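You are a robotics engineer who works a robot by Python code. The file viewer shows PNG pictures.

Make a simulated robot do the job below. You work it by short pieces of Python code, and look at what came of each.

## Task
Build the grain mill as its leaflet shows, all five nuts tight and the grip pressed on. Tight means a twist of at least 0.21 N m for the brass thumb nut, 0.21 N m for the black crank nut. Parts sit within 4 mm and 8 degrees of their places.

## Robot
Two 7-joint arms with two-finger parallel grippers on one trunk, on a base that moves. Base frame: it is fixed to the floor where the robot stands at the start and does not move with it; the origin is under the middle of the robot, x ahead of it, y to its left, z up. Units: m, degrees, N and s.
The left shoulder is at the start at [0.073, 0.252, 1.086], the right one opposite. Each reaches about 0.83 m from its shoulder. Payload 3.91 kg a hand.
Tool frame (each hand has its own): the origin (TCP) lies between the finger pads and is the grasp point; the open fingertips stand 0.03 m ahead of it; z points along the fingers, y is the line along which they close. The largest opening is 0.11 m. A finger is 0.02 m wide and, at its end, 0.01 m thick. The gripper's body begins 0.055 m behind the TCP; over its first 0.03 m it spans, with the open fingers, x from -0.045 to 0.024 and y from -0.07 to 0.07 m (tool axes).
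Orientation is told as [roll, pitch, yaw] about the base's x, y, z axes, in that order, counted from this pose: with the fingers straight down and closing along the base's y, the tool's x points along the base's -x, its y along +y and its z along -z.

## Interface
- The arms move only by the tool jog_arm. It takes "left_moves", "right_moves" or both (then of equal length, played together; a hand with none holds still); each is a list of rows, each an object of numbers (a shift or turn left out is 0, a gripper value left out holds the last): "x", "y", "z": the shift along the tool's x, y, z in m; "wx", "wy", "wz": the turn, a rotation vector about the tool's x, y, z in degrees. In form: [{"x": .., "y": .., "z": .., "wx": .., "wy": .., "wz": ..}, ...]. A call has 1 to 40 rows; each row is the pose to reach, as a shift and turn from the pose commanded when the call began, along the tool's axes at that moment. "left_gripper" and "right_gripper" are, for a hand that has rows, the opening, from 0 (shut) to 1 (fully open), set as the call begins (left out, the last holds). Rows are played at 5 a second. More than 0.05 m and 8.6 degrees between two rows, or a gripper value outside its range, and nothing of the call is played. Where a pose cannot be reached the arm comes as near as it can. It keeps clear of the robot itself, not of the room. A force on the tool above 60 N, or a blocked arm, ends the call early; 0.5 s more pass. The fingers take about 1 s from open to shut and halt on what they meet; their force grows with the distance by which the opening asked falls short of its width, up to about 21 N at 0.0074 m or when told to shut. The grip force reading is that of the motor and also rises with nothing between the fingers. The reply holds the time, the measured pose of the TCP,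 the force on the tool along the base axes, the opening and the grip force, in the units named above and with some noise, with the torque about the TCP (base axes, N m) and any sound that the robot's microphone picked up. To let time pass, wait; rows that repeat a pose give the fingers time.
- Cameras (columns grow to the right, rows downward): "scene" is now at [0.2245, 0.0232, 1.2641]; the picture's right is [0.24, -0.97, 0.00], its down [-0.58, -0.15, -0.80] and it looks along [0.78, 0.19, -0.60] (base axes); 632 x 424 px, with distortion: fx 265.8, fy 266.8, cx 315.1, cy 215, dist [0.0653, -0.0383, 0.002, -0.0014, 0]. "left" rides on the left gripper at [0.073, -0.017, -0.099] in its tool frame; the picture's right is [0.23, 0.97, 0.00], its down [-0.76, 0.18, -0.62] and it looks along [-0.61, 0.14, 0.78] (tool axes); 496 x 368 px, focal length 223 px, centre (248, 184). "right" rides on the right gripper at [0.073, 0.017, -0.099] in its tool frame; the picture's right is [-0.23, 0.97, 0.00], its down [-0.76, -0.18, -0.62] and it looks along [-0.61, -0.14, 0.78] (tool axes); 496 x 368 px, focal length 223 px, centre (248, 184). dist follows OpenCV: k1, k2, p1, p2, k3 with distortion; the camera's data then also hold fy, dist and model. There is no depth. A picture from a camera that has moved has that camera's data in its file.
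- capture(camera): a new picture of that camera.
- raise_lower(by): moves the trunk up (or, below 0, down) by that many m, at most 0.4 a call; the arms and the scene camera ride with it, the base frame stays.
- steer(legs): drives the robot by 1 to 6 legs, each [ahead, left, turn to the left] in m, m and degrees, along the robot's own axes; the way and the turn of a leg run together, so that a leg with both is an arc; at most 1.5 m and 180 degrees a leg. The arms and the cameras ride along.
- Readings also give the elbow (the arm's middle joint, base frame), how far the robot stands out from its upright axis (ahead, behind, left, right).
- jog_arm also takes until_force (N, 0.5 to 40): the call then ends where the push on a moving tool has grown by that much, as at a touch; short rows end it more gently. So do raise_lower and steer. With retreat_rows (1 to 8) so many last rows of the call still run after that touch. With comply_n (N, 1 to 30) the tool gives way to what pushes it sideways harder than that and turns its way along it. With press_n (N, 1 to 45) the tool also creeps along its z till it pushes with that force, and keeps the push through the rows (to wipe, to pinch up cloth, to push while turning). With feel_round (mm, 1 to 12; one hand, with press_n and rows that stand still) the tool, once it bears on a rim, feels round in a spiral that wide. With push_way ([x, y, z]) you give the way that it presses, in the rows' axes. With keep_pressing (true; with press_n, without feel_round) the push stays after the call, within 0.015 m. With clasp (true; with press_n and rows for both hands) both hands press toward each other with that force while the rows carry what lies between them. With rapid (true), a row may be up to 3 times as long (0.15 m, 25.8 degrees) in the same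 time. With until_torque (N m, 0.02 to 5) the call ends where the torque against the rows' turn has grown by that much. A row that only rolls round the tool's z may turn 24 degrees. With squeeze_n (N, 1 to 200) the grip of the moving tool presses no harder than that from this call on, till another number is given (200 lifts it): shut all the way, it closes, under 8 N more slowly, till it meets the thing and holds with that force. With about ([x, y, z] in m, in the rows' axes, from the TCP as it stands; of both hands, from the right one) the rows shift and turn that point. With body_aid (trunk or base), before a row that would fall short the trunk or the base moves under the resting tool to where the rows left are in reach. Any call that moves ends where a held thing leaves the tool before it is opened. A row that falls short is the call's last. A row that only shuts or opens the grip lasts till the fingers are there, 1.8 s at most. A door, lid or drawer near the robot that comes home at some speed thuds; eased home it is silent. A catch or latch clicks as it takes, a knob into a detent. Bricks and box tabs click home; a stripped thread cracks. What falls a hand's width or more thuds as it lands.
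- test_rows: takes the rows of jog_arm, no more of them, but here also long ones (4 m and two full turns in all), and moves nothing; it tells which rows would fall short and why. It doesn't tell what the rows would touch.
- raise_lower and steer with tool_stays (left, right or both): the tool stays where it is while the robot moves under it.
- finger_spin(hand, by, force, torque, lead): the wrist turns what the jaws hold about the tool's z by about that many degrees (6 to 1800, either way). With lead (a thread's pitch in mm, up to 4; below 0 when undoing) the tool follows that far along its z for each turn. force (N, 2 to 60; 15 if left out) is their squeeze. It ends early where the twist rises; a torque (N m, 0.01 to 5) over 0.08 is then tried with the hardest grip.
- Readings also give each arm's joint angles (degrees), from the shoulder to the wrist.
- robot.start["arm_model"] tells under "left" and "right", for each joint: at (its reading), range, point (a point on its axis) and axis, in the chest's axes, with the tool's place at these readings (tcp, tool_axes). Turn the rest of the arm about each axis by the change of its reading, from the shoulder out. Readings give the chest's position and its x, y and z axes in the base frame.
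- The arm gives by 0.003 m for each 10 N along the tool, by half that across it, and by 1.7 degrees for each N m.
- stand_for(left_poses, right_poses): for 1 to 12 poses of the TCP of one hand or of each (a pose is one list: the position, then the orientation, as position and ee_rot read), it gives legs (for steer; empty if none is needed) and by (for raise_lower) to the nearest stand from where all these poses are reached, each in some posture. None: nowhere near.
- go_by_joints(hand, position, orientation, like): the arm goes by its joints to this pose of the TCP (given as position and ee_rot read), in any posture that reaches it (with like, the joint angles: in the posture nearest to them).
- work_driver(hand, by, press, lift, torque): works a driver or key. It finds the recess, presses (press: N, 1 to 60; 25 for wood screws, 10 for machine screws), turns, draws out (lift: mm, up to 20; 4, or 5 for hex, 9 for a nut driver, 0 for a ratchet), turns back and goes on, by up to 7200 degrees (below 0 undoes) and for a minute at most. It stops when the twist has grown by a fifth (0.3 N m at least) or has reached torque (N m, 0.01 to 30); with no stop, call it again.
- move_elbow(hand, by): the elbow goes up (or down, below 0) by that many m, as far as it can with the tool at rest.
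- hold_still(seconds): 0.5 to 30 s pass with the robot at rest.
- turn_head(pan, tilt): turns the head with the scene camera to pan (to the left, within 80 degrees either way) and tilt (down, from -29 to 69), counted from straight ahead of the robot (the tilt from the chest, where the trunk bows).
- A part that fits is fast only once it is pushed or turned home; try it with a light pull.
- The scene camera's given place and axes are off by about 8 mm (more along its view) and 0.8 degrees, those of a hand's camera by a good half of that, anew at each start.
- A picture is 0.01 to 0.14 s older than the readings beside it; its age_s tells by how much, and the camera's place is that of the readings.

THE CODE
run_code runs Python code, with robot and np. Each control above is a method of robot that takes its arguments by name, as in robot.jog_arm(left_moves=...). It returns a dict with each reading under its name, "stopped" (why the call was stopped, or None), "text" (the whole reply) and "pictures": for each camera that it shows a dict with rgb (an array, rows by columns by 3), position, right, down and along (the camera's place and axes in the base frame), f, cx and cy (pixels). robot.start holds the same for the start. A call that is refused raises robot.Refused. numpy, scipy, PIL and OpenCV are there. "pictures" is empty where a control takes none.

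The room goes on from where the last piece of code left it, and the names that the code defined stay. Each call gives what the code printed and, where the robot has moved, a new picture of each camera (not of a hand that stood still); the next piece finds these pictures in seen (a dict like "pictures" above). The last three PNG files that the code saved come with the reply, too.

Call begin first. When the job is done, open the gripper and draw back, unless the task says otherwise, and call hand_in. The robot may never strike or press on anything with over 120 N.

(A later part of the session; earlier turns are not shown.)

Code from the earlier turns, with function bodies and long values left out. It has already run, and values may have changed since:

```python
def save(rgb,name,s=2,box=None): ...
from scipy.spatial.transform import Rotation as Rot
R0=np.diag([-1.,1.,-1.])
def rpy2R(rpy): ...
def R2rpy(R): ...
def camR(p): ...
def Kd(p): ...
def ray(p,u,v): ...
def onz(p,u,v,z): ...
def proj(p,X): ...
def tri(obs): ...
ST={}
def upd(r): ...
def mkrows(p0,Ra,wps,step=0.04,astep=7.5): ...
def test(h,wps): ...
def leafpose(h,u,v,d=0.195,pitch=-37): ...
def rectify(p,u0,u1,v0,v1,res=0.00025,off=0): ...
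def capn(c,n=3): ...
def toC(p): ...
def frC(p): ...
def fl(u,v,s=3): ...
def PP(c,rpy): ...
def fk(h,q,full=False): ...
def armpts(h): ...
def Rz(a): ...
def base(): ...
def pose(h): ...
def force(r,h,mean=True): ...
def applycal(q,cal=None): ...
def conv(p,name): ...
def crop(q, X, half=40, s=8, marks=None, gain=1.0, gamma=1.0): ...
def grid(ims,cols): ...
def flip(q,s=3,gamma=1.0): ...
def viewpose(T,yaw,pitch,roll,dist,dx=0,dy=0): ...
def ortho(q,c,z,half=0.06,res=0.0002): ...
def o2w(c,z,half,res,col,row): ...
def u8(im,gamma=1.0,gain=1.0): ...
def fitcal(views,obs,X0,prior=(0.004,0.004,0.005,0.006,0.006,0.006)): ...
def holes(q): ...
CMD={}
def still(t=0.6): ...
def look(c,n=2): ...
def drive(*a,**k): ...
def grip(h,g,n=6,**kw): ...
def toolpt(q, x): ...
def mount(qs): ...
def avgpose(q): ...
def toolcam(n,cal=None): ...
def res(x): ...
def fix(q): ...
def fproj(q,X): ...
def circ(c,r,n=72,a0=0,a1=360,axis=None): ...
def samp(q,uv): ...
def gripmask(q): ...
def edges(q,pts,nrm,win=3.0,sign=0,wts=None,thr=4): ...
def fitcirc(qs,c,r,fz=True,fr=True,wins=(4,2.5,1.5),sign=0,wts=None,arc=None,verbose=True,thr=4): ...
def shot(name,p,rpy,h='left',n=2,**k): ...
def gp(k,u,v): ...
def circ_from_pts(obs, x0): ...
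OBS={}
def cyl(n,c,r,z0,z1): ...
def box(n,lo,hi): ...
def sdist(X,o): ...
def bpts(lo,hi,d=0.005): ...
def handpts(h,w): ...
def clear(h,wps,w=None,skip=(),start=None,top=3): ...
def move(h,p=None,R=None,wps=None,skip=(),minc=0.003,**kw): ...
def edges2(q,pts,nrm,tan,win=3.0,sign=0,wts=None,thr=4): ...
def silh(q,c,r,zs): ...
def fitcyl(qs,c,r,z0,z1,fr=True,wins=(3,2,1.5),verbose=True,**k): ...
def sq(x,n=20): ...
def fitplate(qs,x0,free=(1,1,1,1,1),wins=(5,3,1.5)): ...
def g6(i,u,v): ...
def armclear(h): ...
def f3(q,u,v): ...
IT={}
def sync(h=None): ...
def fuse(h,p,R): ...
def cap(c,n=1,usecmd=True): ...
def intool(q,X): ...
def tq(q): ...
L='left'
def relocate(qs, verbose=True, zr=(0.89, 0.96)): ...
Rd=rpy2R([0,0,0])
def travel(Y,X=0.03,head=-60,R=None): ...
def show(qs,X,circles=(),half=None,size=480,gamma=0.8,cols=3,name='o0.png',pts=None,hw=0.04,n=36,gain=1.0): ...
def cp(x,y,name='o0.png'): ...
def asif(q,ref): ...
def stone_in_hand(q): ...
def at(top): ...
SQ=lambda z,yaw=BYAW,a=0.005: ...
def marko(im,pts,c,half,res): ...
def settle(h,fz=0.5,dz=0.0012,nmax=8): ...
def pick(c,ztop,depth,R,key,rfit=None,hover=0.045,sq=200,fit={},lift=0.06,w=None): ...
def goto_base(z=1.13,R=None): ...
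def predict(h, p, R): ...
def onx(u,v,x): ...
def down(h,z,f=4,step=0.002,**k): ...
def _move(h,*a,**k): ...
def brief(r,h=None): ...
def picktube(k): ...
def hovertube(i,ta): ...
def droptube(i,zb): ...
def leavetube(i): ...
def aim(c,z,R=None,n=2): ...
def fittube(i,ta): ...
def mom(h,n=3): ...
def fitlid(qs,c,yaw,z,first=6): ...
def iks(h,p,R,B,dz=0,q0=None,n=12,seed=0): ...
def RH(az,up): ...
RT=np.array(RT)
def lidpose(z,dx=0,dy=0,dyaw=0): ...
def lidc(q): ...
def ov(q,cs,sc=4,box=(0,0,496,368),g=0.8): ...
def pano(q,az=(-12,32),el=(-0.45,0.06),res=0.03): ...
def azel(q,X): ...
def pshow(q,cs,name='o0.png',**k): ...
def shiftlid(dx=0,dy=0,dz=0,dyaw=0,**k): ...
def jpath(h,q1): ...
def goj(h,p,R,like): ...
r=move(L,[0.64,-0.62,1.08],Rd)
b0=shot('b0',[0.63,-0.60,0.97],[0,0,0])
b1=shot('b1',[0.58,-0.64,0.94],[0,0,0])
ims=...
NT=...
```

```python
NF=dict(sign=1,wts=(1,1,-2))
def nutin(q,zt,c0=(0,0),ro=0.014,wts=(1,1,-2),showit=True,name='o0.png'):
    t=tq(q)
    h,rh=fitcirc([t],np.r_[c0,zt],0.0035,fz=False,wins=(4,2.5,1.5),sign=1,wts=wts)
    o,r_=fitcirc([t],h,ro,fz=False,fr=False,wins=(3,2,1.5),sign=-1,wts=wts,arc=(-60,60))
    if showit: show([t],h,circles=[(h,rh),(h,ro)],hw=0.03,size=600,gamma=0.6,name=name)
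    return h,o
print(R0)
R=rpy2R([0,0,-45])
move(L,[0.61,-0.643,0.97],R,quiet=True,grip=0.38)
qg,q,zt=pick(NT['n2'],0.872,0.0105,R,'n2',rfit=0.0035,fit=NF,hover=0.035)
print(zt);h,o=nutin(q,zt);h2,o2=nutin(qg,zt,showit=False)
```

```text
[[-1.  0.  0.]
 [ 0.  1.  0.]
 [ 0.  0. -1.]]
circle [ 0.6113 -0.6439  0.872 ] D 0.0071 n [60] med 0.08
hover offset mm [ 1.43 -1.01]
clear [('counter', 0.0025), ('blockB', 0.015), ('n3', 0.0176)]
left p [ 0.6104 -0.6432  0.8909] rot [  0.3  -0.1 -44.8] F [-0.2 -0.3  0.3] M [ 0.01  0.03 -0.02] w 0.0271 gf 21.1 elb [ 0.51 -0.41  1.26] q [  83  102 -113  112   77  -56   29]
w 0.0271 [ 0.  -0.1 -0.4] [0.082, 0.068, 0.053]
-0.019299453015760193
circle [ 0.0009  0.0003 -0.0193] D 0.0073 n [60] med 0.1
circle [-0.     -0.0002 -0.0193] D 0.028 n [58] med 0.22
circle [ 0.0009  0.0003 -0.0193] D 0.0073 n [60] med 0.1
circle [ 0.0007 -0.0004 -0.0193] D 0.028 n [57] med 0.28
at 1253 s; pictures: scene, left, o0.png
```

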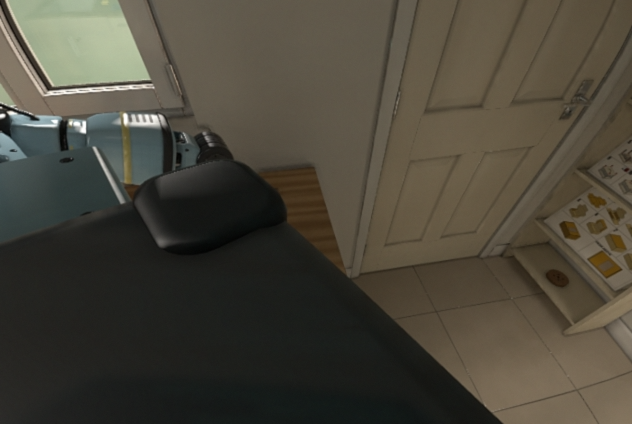

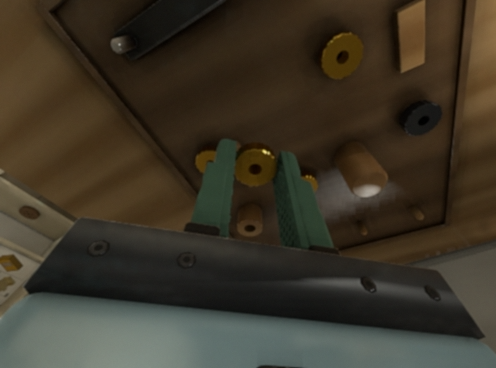

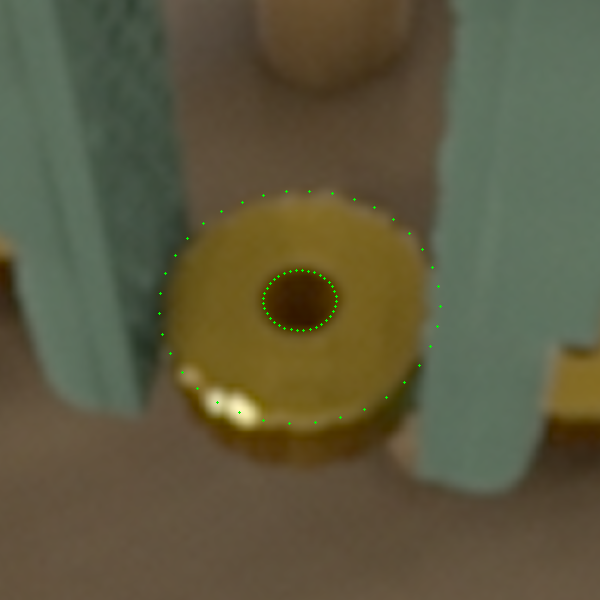

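```python
def tomill(R=Rd):
    p=CMD[L][0]
    move(L,[max(p[0],0.63),min(p[1],-0.63),1.02],CMD[L][1],quiet=True)
    travel(-0.05,R=R)
def overrod(i,z=1.035,R=Rd,off=(0,0)):
    c=RT[i][:2]-(R@R0.T@np.r_[off,0])[:2]
    move(L,[c[0]+(0.02 if i<2 else 0),c[1],1.13],R,quiet=True);print('arm',armclear(L),predict(L,np.r_[c,1.0],R)[:2])
    move(L,[c[0],c[1],1.07],R,quiet=True);q1=look(L)
    q=aim(c,z,R);return c,q1,q
tomill()
c,q1,q=overrod(0,off=(0.0004,0))
cs=[(np.r_[RT[0][:2],z],r_) for z,r_ in((0.985,0.003),(0.969,0.004),(0.969,0.012))]
show([q1,q],np.r_[RT[0][:2],0.985],circles=cs,hw=0.03,size=700)
```

```text
base [  0.0379  -0.0551 -60.2   ] stopped None [0.414, 0.28, 0.656, 0.599] [0.0328, -0.0305, 1.2633]
['stops so far: 1']
arm [0.16, 0.199, 0.156] ([0.157, 0.194, 0.083], array([ 66.,  90., -73., 113.,  85., -78.,  84.]))
aim: cmd err [-0.43  0.22] picture pose err [-0.72  0.45]
aim: cmd err [-0.21  0.22] picture pose err [-0.54  0.46]
at 1268 s; pictures: scene, right, left, o0.png
```

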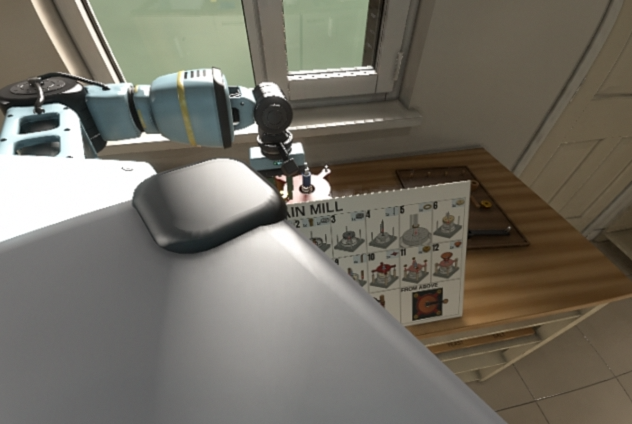

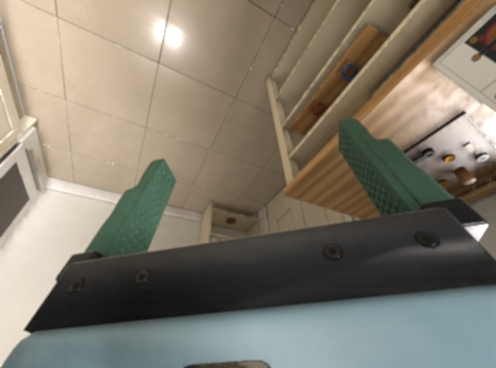

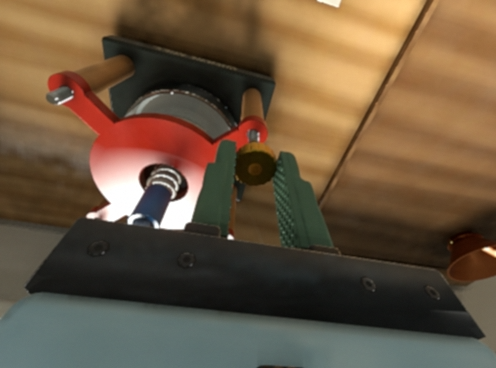

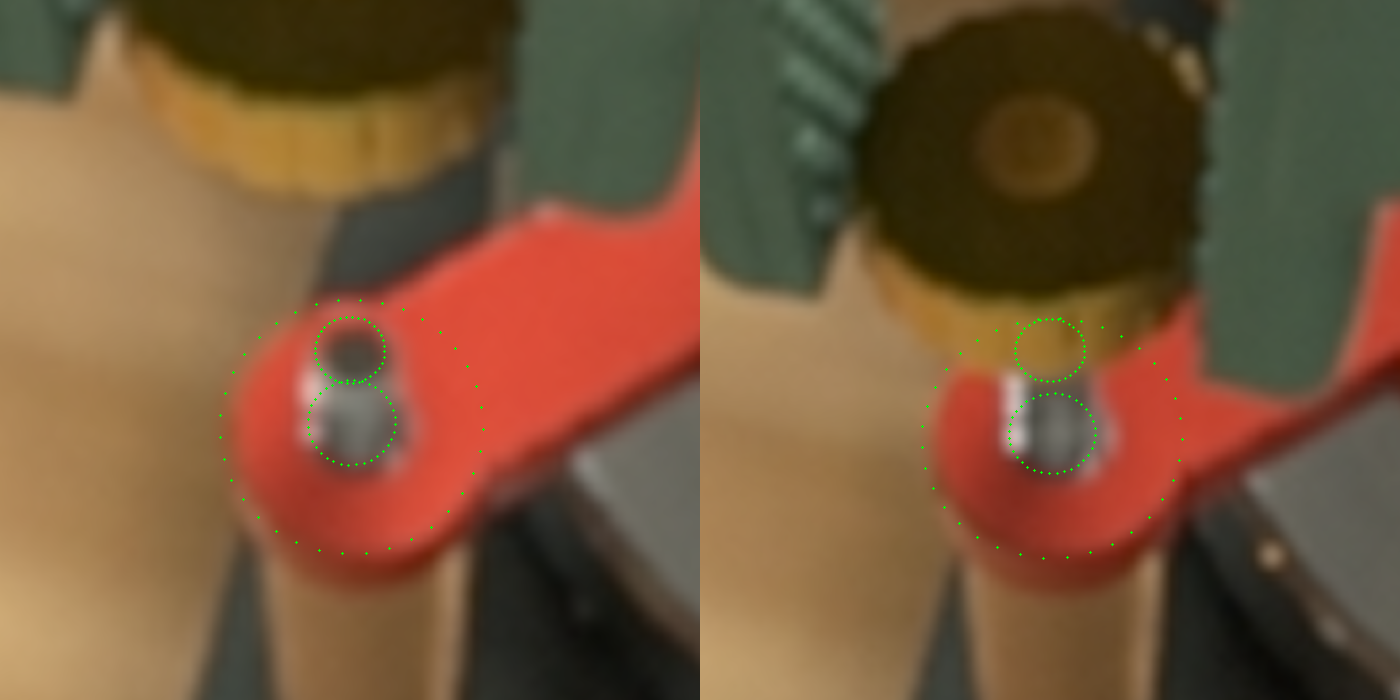

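```python
p=CMD[L][0];move(L,[p[0]+0.0000,p[1]-0.0009,1.027],skip='all',quiet=True);q=look(L);print(CMD[L][0],q['T'][0])
r=down(L,1.008,3,step=0.001);brief(r,L)
q2=look(L);print(CMD[L][0],q2['T'][0],mom(L,1))
show([q,q2],np.r_[RT[0][:2],0.99],circles=cs,hw=0.03,size=700)
```

```text
[ 0.6157 -0.0841  1.0271] [ 0.6156 -0.0838  1.0273]
left p [ 0.6153 -0.084   1.007 ] rot [ 0.   0.1 -0.3] F [-0.8 -0.  -0.2] M [0.01 0.01 0.  ] w 0.0271 gf 21.1 elb [0.56 0.21 1.26] q [ 65  90 -70 114  85 -80  84]
[ 0.6158 -0.0841  1.0079] [ 0.6159 -0.0841  1.0076] (array([-0.11,  0.34, -0.22]), array([ 0.024, -0.015,  0.05 ]))
at 1275 s; pictures: scene, left, o0.png
```

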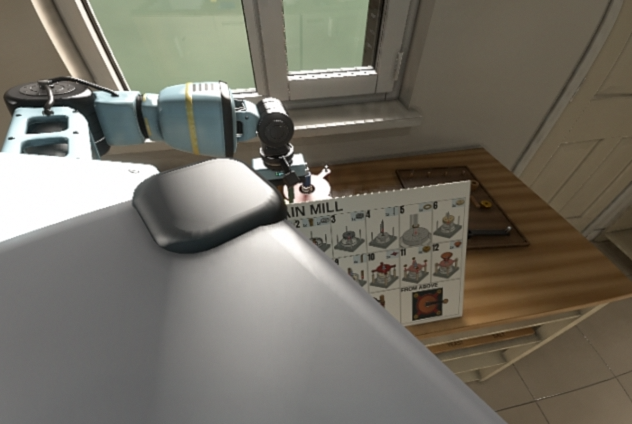

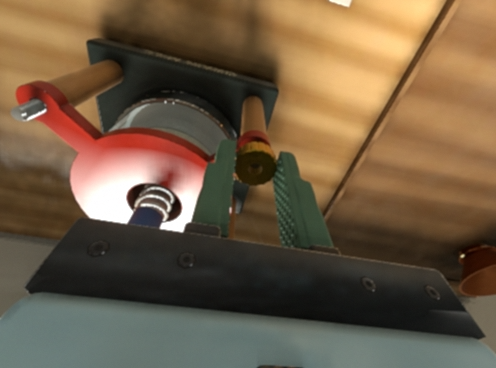

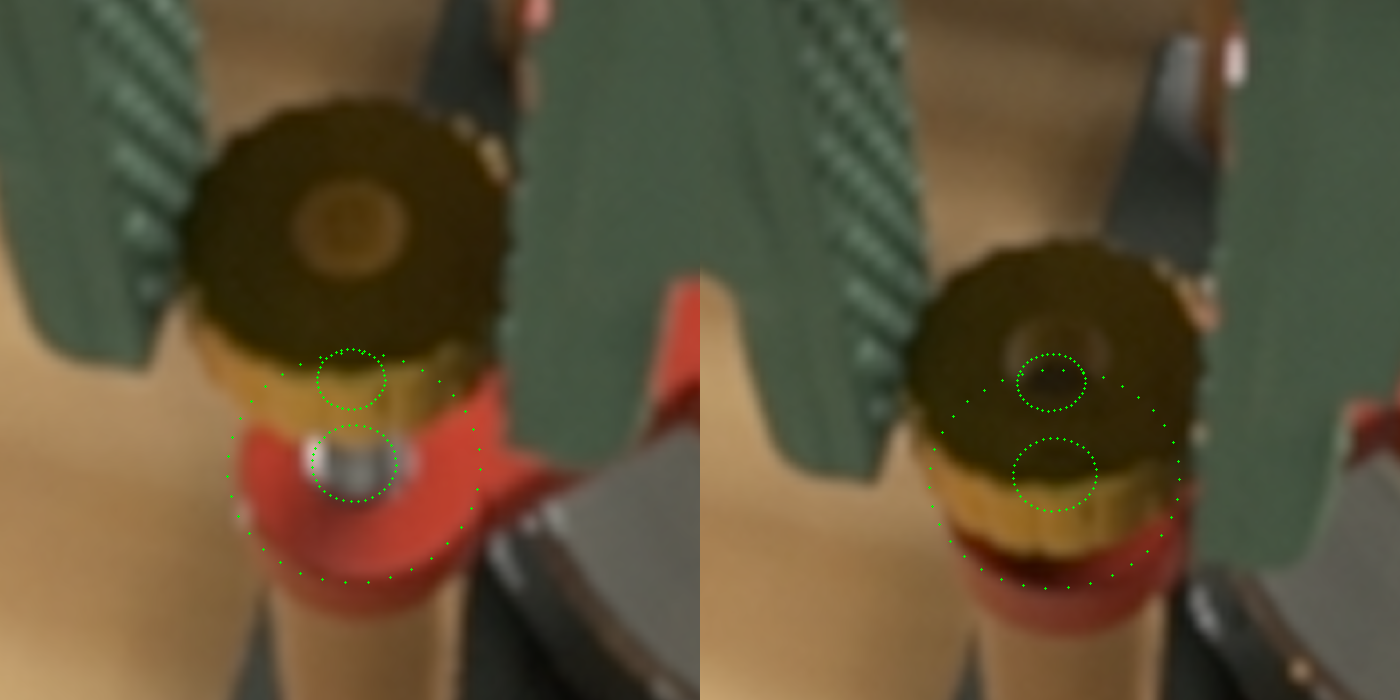

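```python
r=down(L,0.999,3,step=0.0005);brief(r,L);print(r['text'][:600])
q3=look(L);print(CMD[L][0],q3['T'][0],mom(L,1))
show([q2,q3],np.r_[RT[0][:2],0.985],circles=cs,hw=0.03,size=700)
```

```text
left p [ 0.6156 -0.0837  1.0108] rot [-0.5 -0.3 -0.2] F [-0.2  1.1 -0.7] M [0.13 0.01 0.02] w 0.0272 gf 21.0 elb [0.55 0.22 1.26] q [ 65  90 -70 114  85 -79  84]
STOPPED: stopped in row 4 (left hand): the force on the tool changed by as much as was asked
contact at TCP z 1.0108 1.0122 F [-0.3  1.7 -1.1]
left p [ 0.6155 -0.0839  1.0122] rot [-0.4 -0.2 -0.1] F [-0.2  1.1 -0.7] M [0.13 0.01 0.02] w 0.0272 gf 21.0 elb [0.55 0.22 1.26] q [ 65  90 -70 114  85 -79  84]
STOPPED: stopped in row 4 (left hand): the force on the tool changed by as much as was asked
t: 1276.6
left_position: [0.619, 0.0526, 1.0108]
left_ee_rot: [-0.5, -0.3, 12.4]
left_contact_force: [-0.4, 1.0, -0.7]
left_moment: [0.12, 0.04, 0.02]
left_gripper_width: 0.0272
left_gripper_force: 21.0
left_joint angles: [65.0, 90.2, -70.1, 114.0, 85.2, -79.2, 84.4]
left_elbow: [0.4931, 0.3307, 1.256]
right_position: [0.077, -0.523, 1.2123]
right_ee_rot: [-0.5, -11.0, -37.6]
right_contact_force: [0.2, -0.2, -0.6]
right_moment: [0.03, 0.01, 0.01]
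right_gripper_width: 0.11
right_gripper_force: 0.0
right_joint angles: [81.1, 57.0, -44.7, 120.2, 89.9, -115.3, 48.0]
right_elbow: [-0.2072, -0.5405,
[ 0.6158 -0.0841  1.0106] [ 0.6157 -0.0841  1.0114] (array([-0.98,  2.94, -1.18]), array([-0.06 ,  0.038,  0.02 ]))
at 1278 s; pictures: scene, left, o0.png
```

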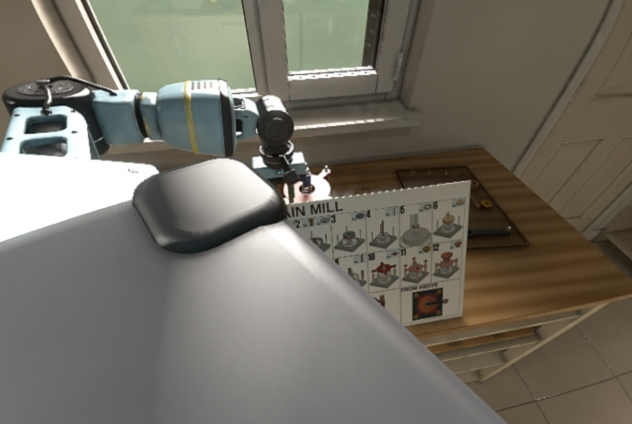

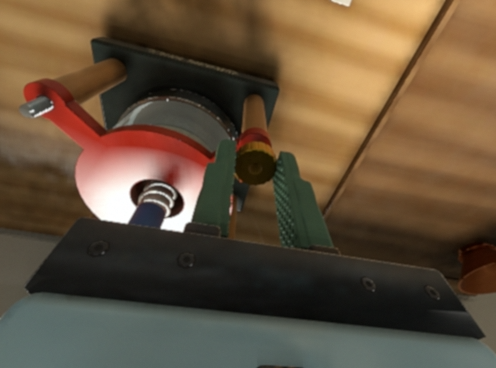

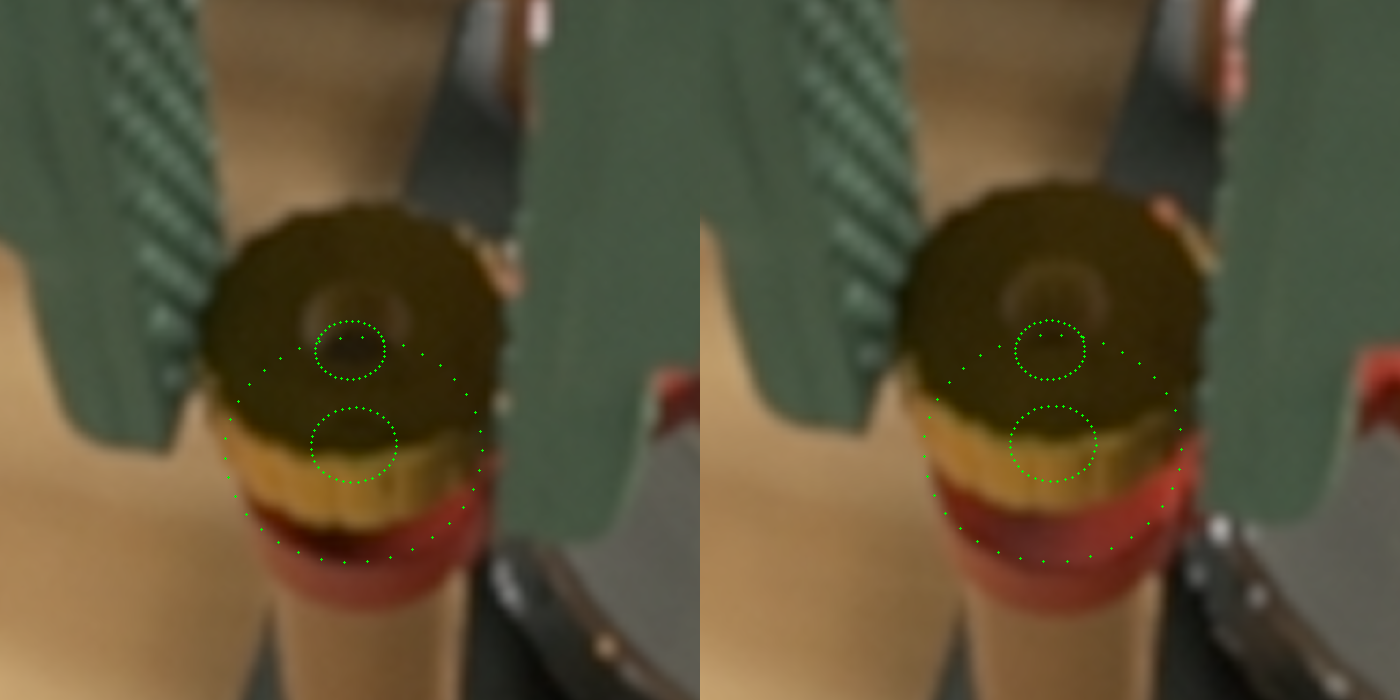

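```python
p=CMD[L][0];move(L,[p[0]-0.0001,p[1]+0.0004,1.009],skip='all',quiet=True,step=0.001,check=False);print(mom(L,1),pose(L)[0])
ok=settle(L,fz=1.5,dz=0.0006,nmax=10);print(ok,CMD[L][0])
def spin(by,**k):
    r=upd(robot.finger_spin(hand=L,by=by,**k));print('\n'.join(l for l in r['text'].split('\n') if not l.startswith(('left_','right_','trunk','robot x','stands','chest','head','stops so'))));brief({**r,'text':''},L);return r
q4=look(L)
show([q3,q4],np.r_[RT[0][:2],0.985],circles=cs,hw=0.03,size=700)
```

```text
(array([-2.03,  3.36,  1.11]), array([-0.079,  0.034, -0.05 ])) [ 0.6155 -0.0839  1.0118]
1.008 [-0.5  1.4  5. ]
True [ 0.6157 -0.0837  1.0084]
at 1282 s; pictures: scene, left, o0.png
```

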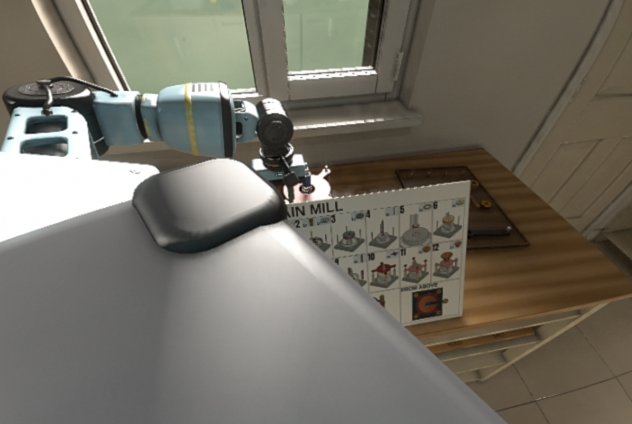

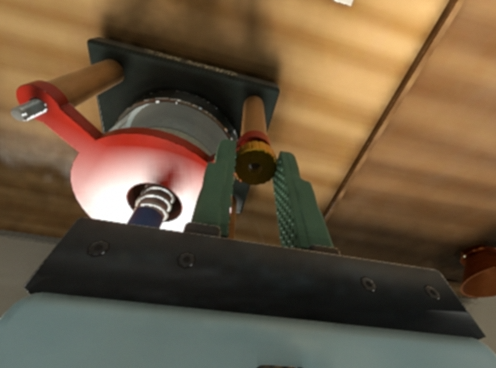

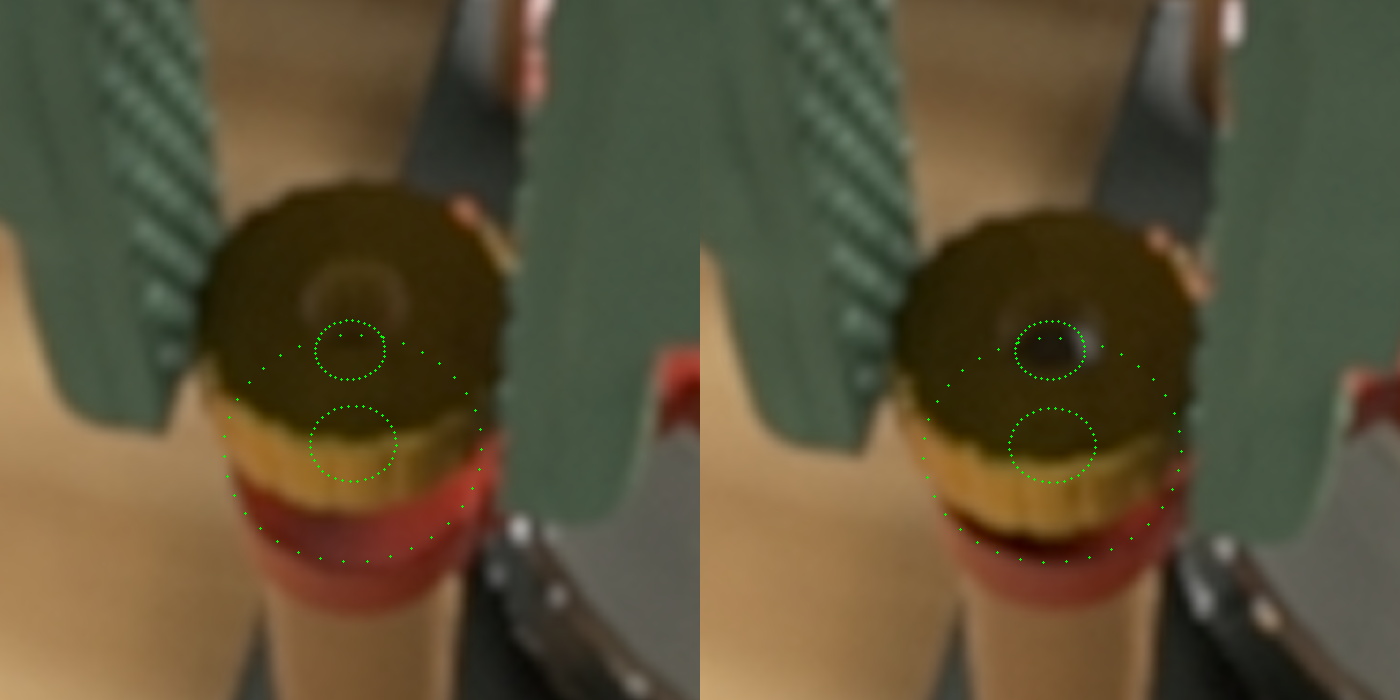

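```python
z0=pose(L)[0].copy()
r=spin(360,lead=1.25,torque=0.3,force=15)
print(r['text'][-700:])
still(0.6);sync(L);q5=look(L);print(z0,CMD[L][0])
show([q4,q5],np.r_[RT[0][:2],0.985],circles=cs,hw=0.03,size=700)
```

```text
t: 1305.9
fingers rolled: 360.0
strokes: 3
left p [ 0.6156 -0.0843  1.0138] rot [  0.6   0.3 179.9] F [-0.   0.1  0.3] M [-0.01 -0.03  0.01] w 0.0422 gf 0.1 elb [0.55 0.22 1.26] q [ 48  91 -53 114  86 -79 -96]
  
332, 1.2606]
right_position: [0.0748, -0.5194, 1.2264]
right_ee_rot: [-0.5, -12.5, -37.5]
right_contact_force: [-0.3, -0.3, 0.6]
right_mean force: [0.14, -0.13, 0.07]
right_moment: [-0.02, 0.04, 0.02]
right_gripper_width: 0.11
right_gripper_force: 0.1
right_joint angles: [83.8, 57.7, -45.4, 120.8, 91.3, -115.0, 48.7]
right_elbow: [-0.2085, -0.5352, 1.2416]
trunk travel left (down, up): [-0.517, -0.002]
robot x, y, heading: [0.0489, -0.045, -47.6]
stands out: [0.407, 0.28, 0.649, 0.601]
chest position: [0.0302, -0.0275, 1.264]
chest axes: [[0.6695, -0.7349, -0.1081], [0.7392, 0.6734, 0.0], [0.0728, -0.0799, 0.9941]]
head pan, tilt: [50.0, 45.0]
stops so far: 1
fingers rolled: 360.0
strokes: 3
[ 0.6157 -0.084   1.008 ] [ 0.6156 -0.0837  1.0141]
at 1307 s; pictures: scene, right, left, o0.png
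```

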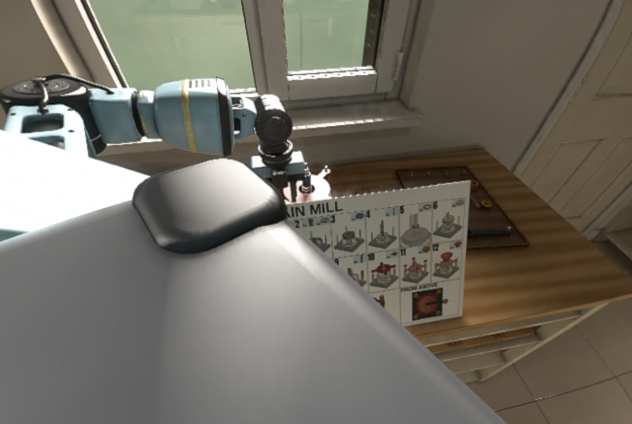

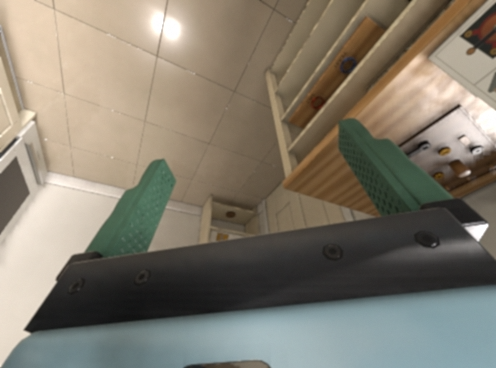

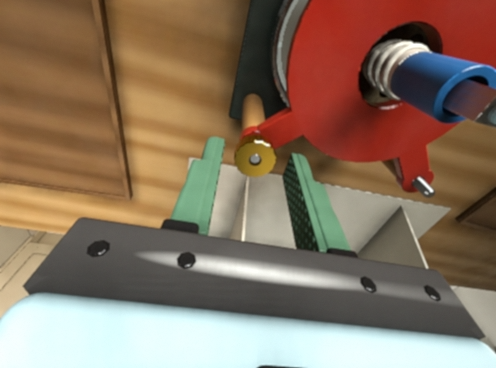

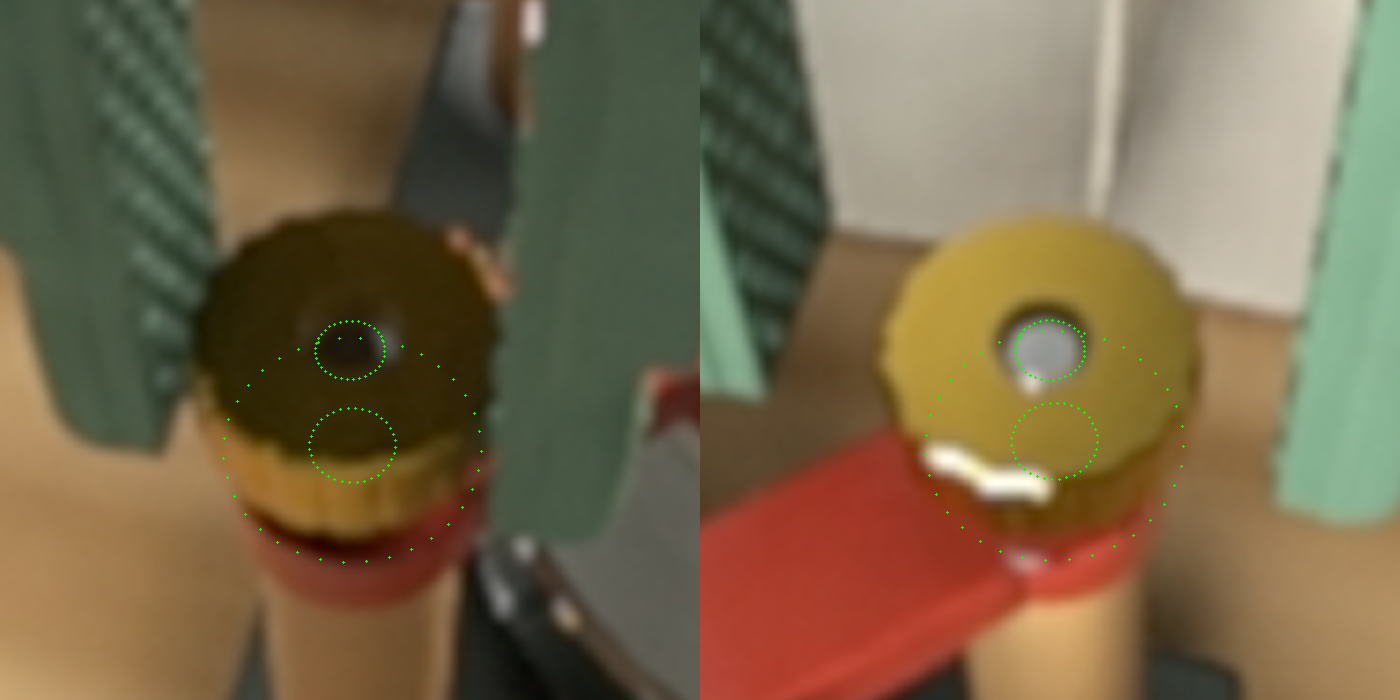

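```python
h,_=fitcirc([q5],np.r_[RT[0][:2],0.986],0.014,fz=True,fr=False,wins=(4,2.5,1.5),sign=-1,wts=(1,1,-2),arc=(-100,100))
Rn=rpy2R([0,0,180])
move(L,[0.6158,-0.0838,1.0055],Rn,skip='all',quiet=True,step=0.002);q6=look(L);print(CMD[L][0],q6['T'][0],ST['right_position'])
r=spin(1080,lead=1.25,torque=0.3,force=15)
print(ST['right_position'])
still(0.6);sync(L);q7=look(L);print(CMD[L][0])
show([q6,q7],np.r_[RT[0][:2],0.985],circles=cs,hw=0.03,size=700)
```

```text
circle [ 0.6105 -0.0862  0.9768] D 0.028 n [60] med 0.17
[ 0.6156 -0.0834  1.0065] [ 0.6154 -0.0831  1.0062] [0.0748, -0.5194, 1.2264]
t: 1341.4
fingers rolled: 230.0
strokes: 2
stopped: the grip shut on nothing
left p [ 0.6164 -0.0841  1.0198] rot [  0.2   0.3 -50.8] F [ 0.1 -0.   0.2] M [-0.   -0.02  0.  ] w 0.0001 gf 11.4 elb [0.55 0.21 1.26] q [ 37  90 -41 114  86 -82  33]
STOPPED: the grip shut on nothing
  
[0.0714, -0.5157, 1.2435]
[ 0.6166 -0.0835  1.0196]
at 1343 s; pictures: scene, right, left, o0.png
```

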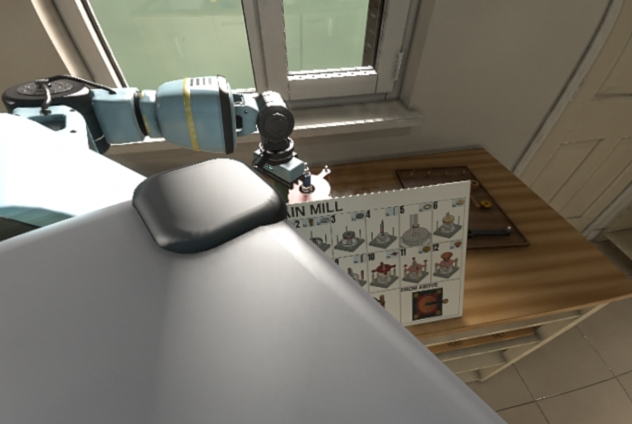

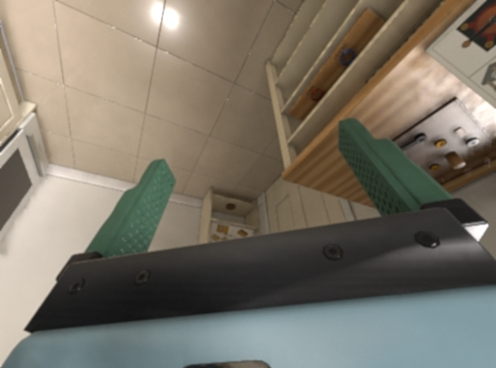

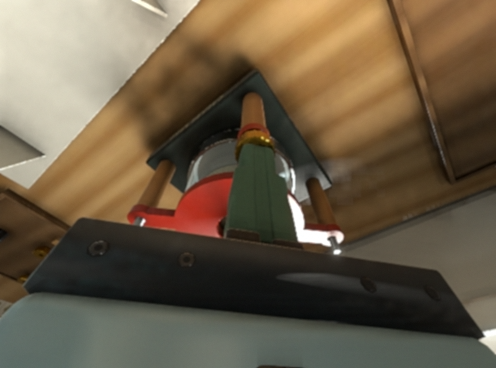

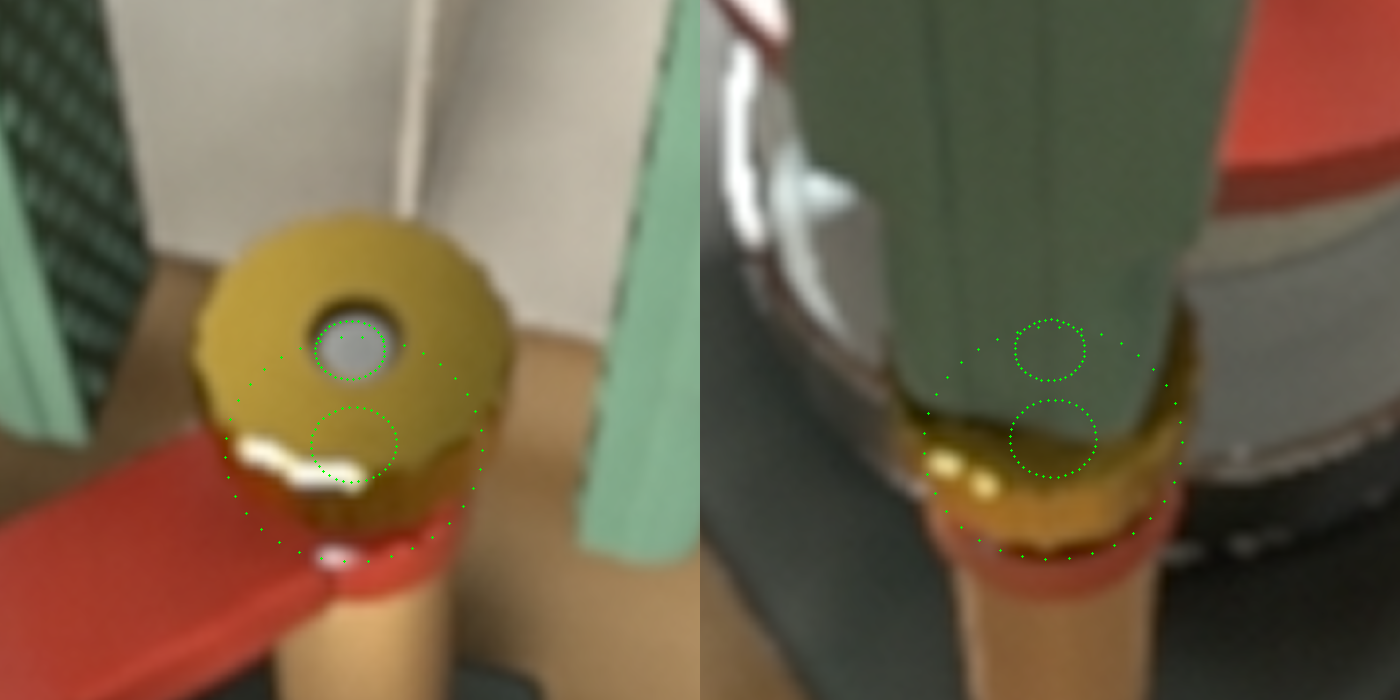

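```python
r=still(2.0);print(r['text'])
for h in ('left','right'):
    a,b,pts=armpts(h);print(h,a,ST[h+'_position'])
print(robot.start.keys())
print(robot.start['text'][:3000])
```

```text
t: 1344.7
left_position: [0.62, 0.0524, 1.0198]
left_ee_rot: [0.2, 0.3, -38.2]
left_contact_force: [0.2, 0.3, 0.0]
left_mean force: [0.13, -0.01, -0.02]
left_moment: [0.03, -0.04, 0.0]
left_gripper_width: 0.0001
left_gripper_force: 11.3
left_joint angles: [37.3, 90.0, -40.6, 113.6, 86.3, -81.6, 33.4]
left_elbow: [0.4946, 0.3302, 1.2573]
right_position: [0.0714, -0.5157, 1.2435]
right_ee_rot: [-1.0, -14.2, -37.5]
right_contact_force: [0.5, 0.2, -0.5]
right_mean force: [-0.15, 0.07, -0.05]
right_moment: [0.01, -0.02, 0.0]
right_gripper_width: 0.11
right_gripper_force: 0.0
right_joint angles: [87.2, 58.4, -46.1, 121.6, 93.0, -115.2, 49.6]
right_elbow: [-0.2129, -0.54, 1.2534]
trunk travel left (down, up): [-0.517, -0.002]
robot x, y, heading: [0.0489, -0.045, -47.6]
stands out: [0.399, 0.28, 0.648, 0.603]
chest position: [0.0301, -0.0273, 1.2641]
chest axes: [[0.6696, -0.735, -0.1069], [0.7392, 0.6734, 0.0], [0.072, -0.079, 0.9943]]
head pan, tilt: [50.0, 45.0]
stops so far: 1
left [0.6195 0.0522 1.0189] [0.62, 0.0524, 1.0198]
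right [ 0.0703 -0.5154  1.243 ] [0.0714, -0.5157, 1.2435]
dict_keys(['stopped', 'text', 't', 'left_position', 'left_ee_rot', 'left_contact_force', 'left_moment', 'left_gripper_width', 'left_gripper_force', 'left_joint angles', 'left_elbow', 'right_position', 'right_ee_rot', 'right_contact_force', 'right_moment', 'right_gripper_width', 'right_gripper_force', 'right_joint angles', 'right_elbow', 'trunk travel left (down, up)', 'robot x, y, heading', 'stands out', 'chest position', 'chest axes', 'head pan, tilt', 'pictures', 'arm_model'])
t: 0.0
left_position: [0.3825, 0.201, 1.1075]
left_ee_rot: [0.0, 0.1, 0.0]
left_contact_force: [-0.2, 0.1, -0.1]
left_moment: [-0.01, 0.03, -0.02]
left_gripper_width: 0.1098
left_gripper_force: 0.1
left_joint angles: [137.4, 46.0, -68.6, 118.7, 118.1, -112.3, 80.6]
left_elbow: [0.3095, 0.4727, 1.1695]
right_position: [0.3478, -0.5061, 1.1074]
right_ee_rot: [-0.1, -0.1, -0.1]
right_contact_force: [-1.2, -0.1, 0.2]
right_moment: [-0.02, 0.03, -0.02]
right_gripper_width: 0.11
right_gripper_force: 0.2
right_joint angles: [50.8, 122.0, -7.9, 106.9, 123.0, -94.2, 10.3]
right_elbow: [0.0389, -0.5368, 1.2584]
trunk travel left (down, up): [-0.35, 0.164]
robot x, y, heading: [0.0018, 0.0037, -0.1]
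stands out: [0.429, 0.306, 0.545, 0.608]
chest position: [0.0566, 0.0004, 1.0953]
chest axes: [[0.8595, 0.0, -0.5112], [0.0, 1.0, 0.0], [0.5112, 0.0, 0.8595]]
head pan, tilt: [14.1, 36.8]
at 1345 s; pictures: scene
```

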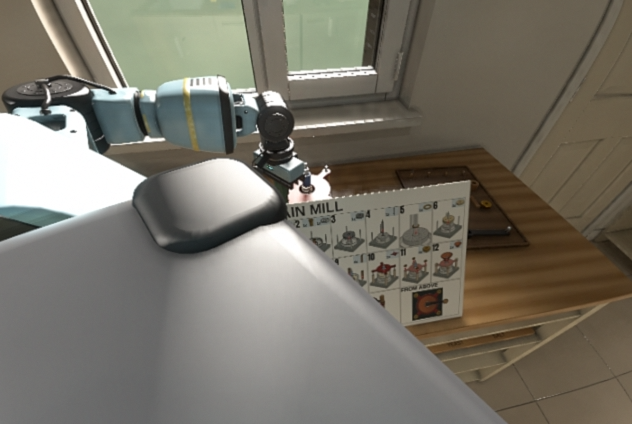

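```python
def RY(yw): return rpy2R([0,0,yw])
def roll(c,z1,y0,y1,astep=20,**kw):
    # turn the tool about the vertical through c from yaw y0 to y1
    z0=CMD[L][0][2];n=max(1,int(np.ceil(abs(y1-y0)/astep-1e-9)))
    p0,Ra=CMD[L];rows=[]
    for i in range(1,n+1):
        d=Ra.T@(np.r_[c[:2],z0+(z1-z0)*i/n]-p0);w=np.degrees(Rot.from_matrix(Ra.T@RY(y0+(y1-y0)*i/n)).as_rotvec())
        rows.append(dict(x=float(d[0]),y=float(d[1]),z=float(d[2]),wx=float(w[0]),wy=float(w[1]),wz=float(w[2])))
    return rows
r=grip(L,0.040/0.11,n=4)
move(L,[0.6158,-0.0838,1.02],RY(0),skip='all',quiet=True);look(L)
move(L,[0.6158,-0.0838,1.0045],RY(0),skip='all',quiet=True,step=0.003,until_force=3);q8=look(L);print(CMD[L][0],q8['T'][0],ST['left_joint angles'])
rows=roll([0.6158,-0.0838],1.0035,0,-220);print(np.round([list(r_.values()) for r_ in rows],4));print(robot.test_rows(left_moves=rows)['text'])
show([q4,q8],np.r_[RT[0][:2],0.985],circles=cs,hw=0.03,size=700)
```

```text
[ 0.6159 -0.0838  1.0047] [ 0.616  -0.0838  1.0049] [35.3, 89.6, -40.9, 113.2, 85.2, -79.2, 83.9]
[[   0.0001   -0.        0.0001   -0.0808   -0.0894   19.9015]
 [   0.0001   -0.        0.0002   -0.0966   -0.0752   39.9015]
 [   0.0001   -0.        0.0003   -0.111    -0.0587   59.9015]
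 [   0.0001   -0.        0.0004   -0.1239   -0.04     79.9015]
 [   0.0001   -0.        0.0005   -0.1353   -0.0187   99.9015]
 [   0.0001   -0.        0.0006   -0.1449    0.0053  119.9015]
 [   0.0001   -0.        0.0008   -0.1524    0.0327  139.9015]
 [   0.0001   -0.        0.0009   -0.1574    0.064   159.9014]
 [   0.0001   -0.        0.001    -0.1595    0.1001  179.9014]
 [   0.0001   -0.        0.0011    0.1262   -0.1141 -160.0984]
 [   0.0001   -0.        0.0012    0.0958   -0.1231 -140.0984]]
left hand would fall short: row 10, 11 (row 10: joint 6, 7 at its end (1 is at the shoulder); short by 0.002 m and 60.0 degrees; another posture of the arm reaches the last pose; with body_aid the robot looks for a place from which the rows are in reach)
at 1351 s; pictures: scene, left, o0.png
```

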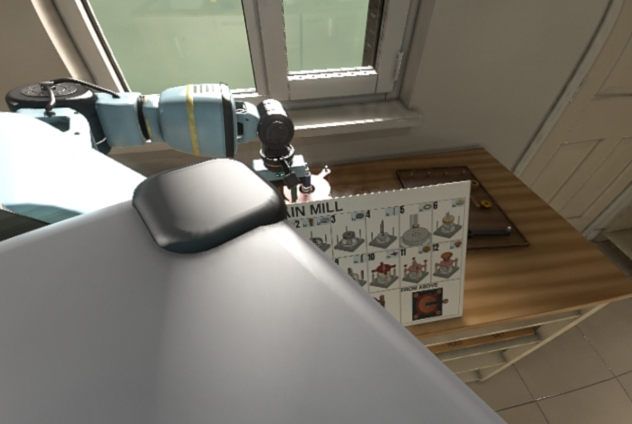

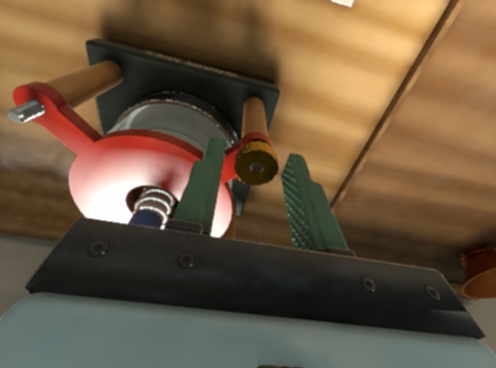

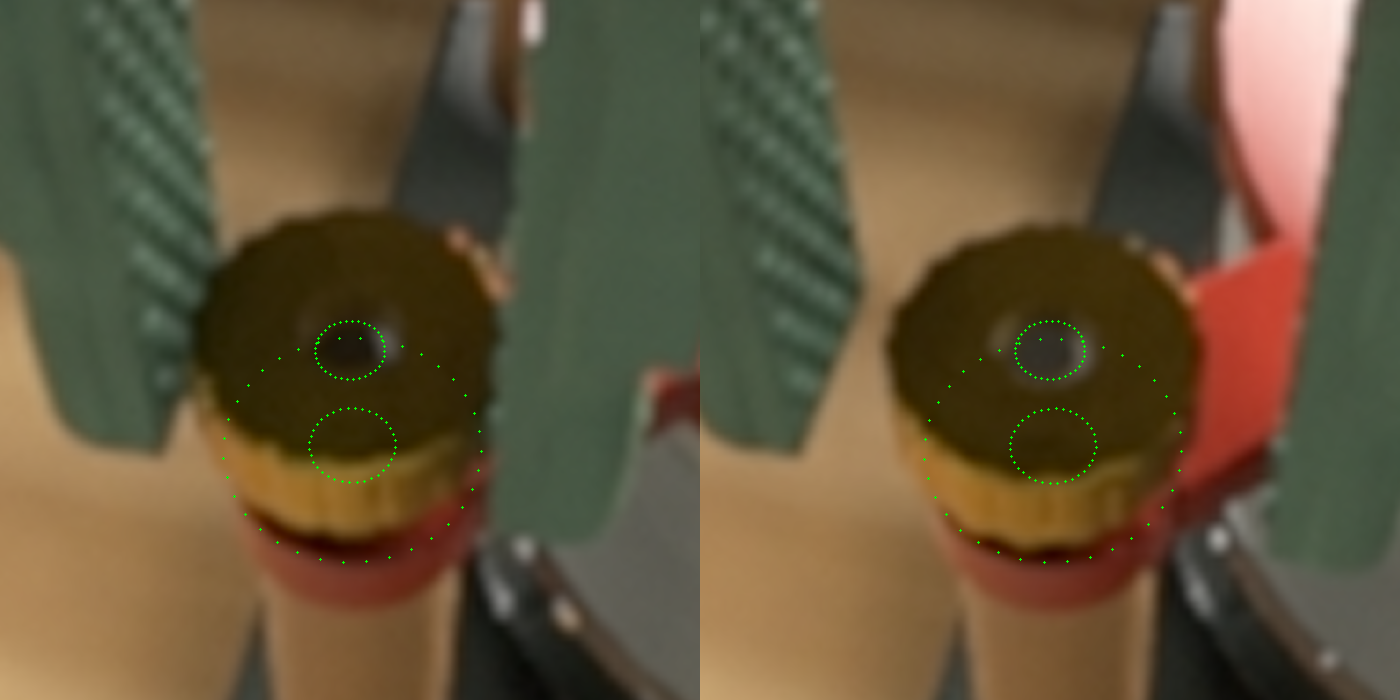

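```python
def turn(c,z1,y0,y1,astep=16,hold=0,g=None,**kw):
    rows=roll(c,z1,y0,y1,astep);rows+=[rows[-1]]*hold
    a=dict(left_moves=rows)
    if g is not None: a['left_gripper']=g
    r=upd(robot.jog_arm(**a,**kw))
    CMD[L]=(np.r_[c[:2],z1],RY(y1))
    if r.get('stopped') or 'out of reach' in r['text']: still(0.5);sync(L)
    else: fuse(L,*pose(L))
    return r
def yawof(h=L): return R2rpy(pose(h)[1])[2]
def snd(r): return [l for l in r['text'].split('\n') if 'sound' in l or 'heard' in l or 'mic' in l]
def stroke(c,y0,y1,pitch=0.00125,sq=10,tq_=0.1,wopen=0.039,astep=14):
    z=CMD[L][0][2]
    r=grip(L,0.0,n=1,squeeze_n=sq);w=ST['left_gripper_width'];F0=force(r,L)
    r=turn(c,z-pitch*abs(y1-y0)/360,y0,y1,astep=astep,until_torque=tq_)
    print('w',w,'F0',F0.round(1),'-> yaw',round(yawof(),1),'z',round(pose(L)[0][2],4),'F',force(r,L).round(1),'Mz',r['left_moment'][2],'stop',r['stopped'],snd(r))
    if r['stopped']: return r
    grip(L,wopen/0.11,n=1)
    turn(c,CMD[L][0][2],y1,y0,astep=22);return r
c0=np.array([0.6158,-0.0838])
turn(c0,1.0042,0,60,astep=20)
for k in range(5):
    r=stroke(c0,60,-100)
    if r['stopped']: break
print(mom(L,2),pose(L)[0],ST['right_position'])
```

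```text
w 0.0262 F0 [-0.4  0.2 -0. ] -> yaw -100.1 z 1.0035 F [1.  3.9 1. ] Mz 0.02 stop None []
w 0.0276 F0 [-0.5  0.4  1.5] -> yaw -99.9 z 1.0053 F [0.3 4.  5.2] Mz 0.0 stop None []
w 0.0264 F0 [-0.2  0.4 -0.1] -> yaw -100.2 z 1.0019 F [0.2 2.2 0.6] Mz 0.0 stop None []
w 0.0274 F0 [-0.2 -0.1 -0.2] -> yaw -100.3 z 1.0019 F [0.5 2.4 0.6] Mz 0.02 stop None []
w 0.0263 F0 [ 0.3 -0.2  0.2] -> yaw -100.1 z 1.0012 F [2.6 0.8 0.1] Mz 0.04 stop None []
(array([0.17, 0.11, 0.34]), array([-0.001,  0.032,  0.01 ])) [ 0.6162 -0.0857  1.0018] [0.066, -0.5105, 1.2624]
at 1391 s; pictures: scene, right, left
```

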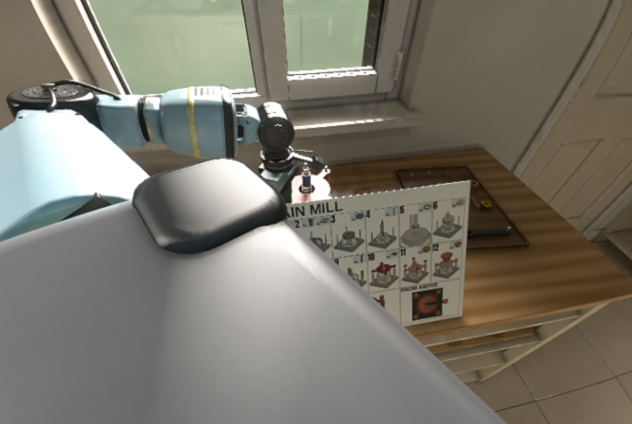

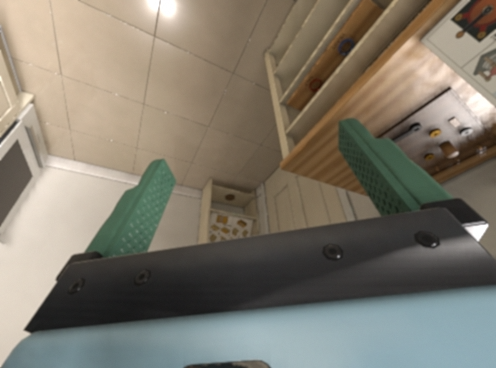

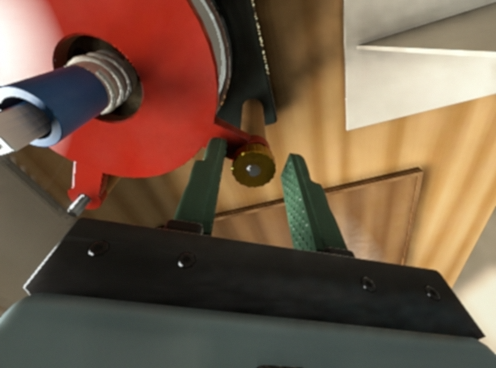

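```python
turn(c0,1.0018,60,0,astep=15);q9=look(L);print(CMD[L][0],q9['T'][0],ST['right_position'],ST['right_joint angles'],ST['left_joint angles'])
show([q8,q9],np.r_[RT[0][:2],0.985],circles=cs,hw=0.03,size=700)
```

```text
[ 0.6156 -0.0837  1.0016] [ 0.6153 -0.0837  1.0014] [0.0661, -0.5106, 1.2624] [91.0, 59.1, -46.5, 122.4, 94.9, -115.2, 50.6] [21.2, 89.9, -27.6, 113.7, 84.6, -78.2, 84.5]
at 1393 s; pictures: scene, left, o0.png
```

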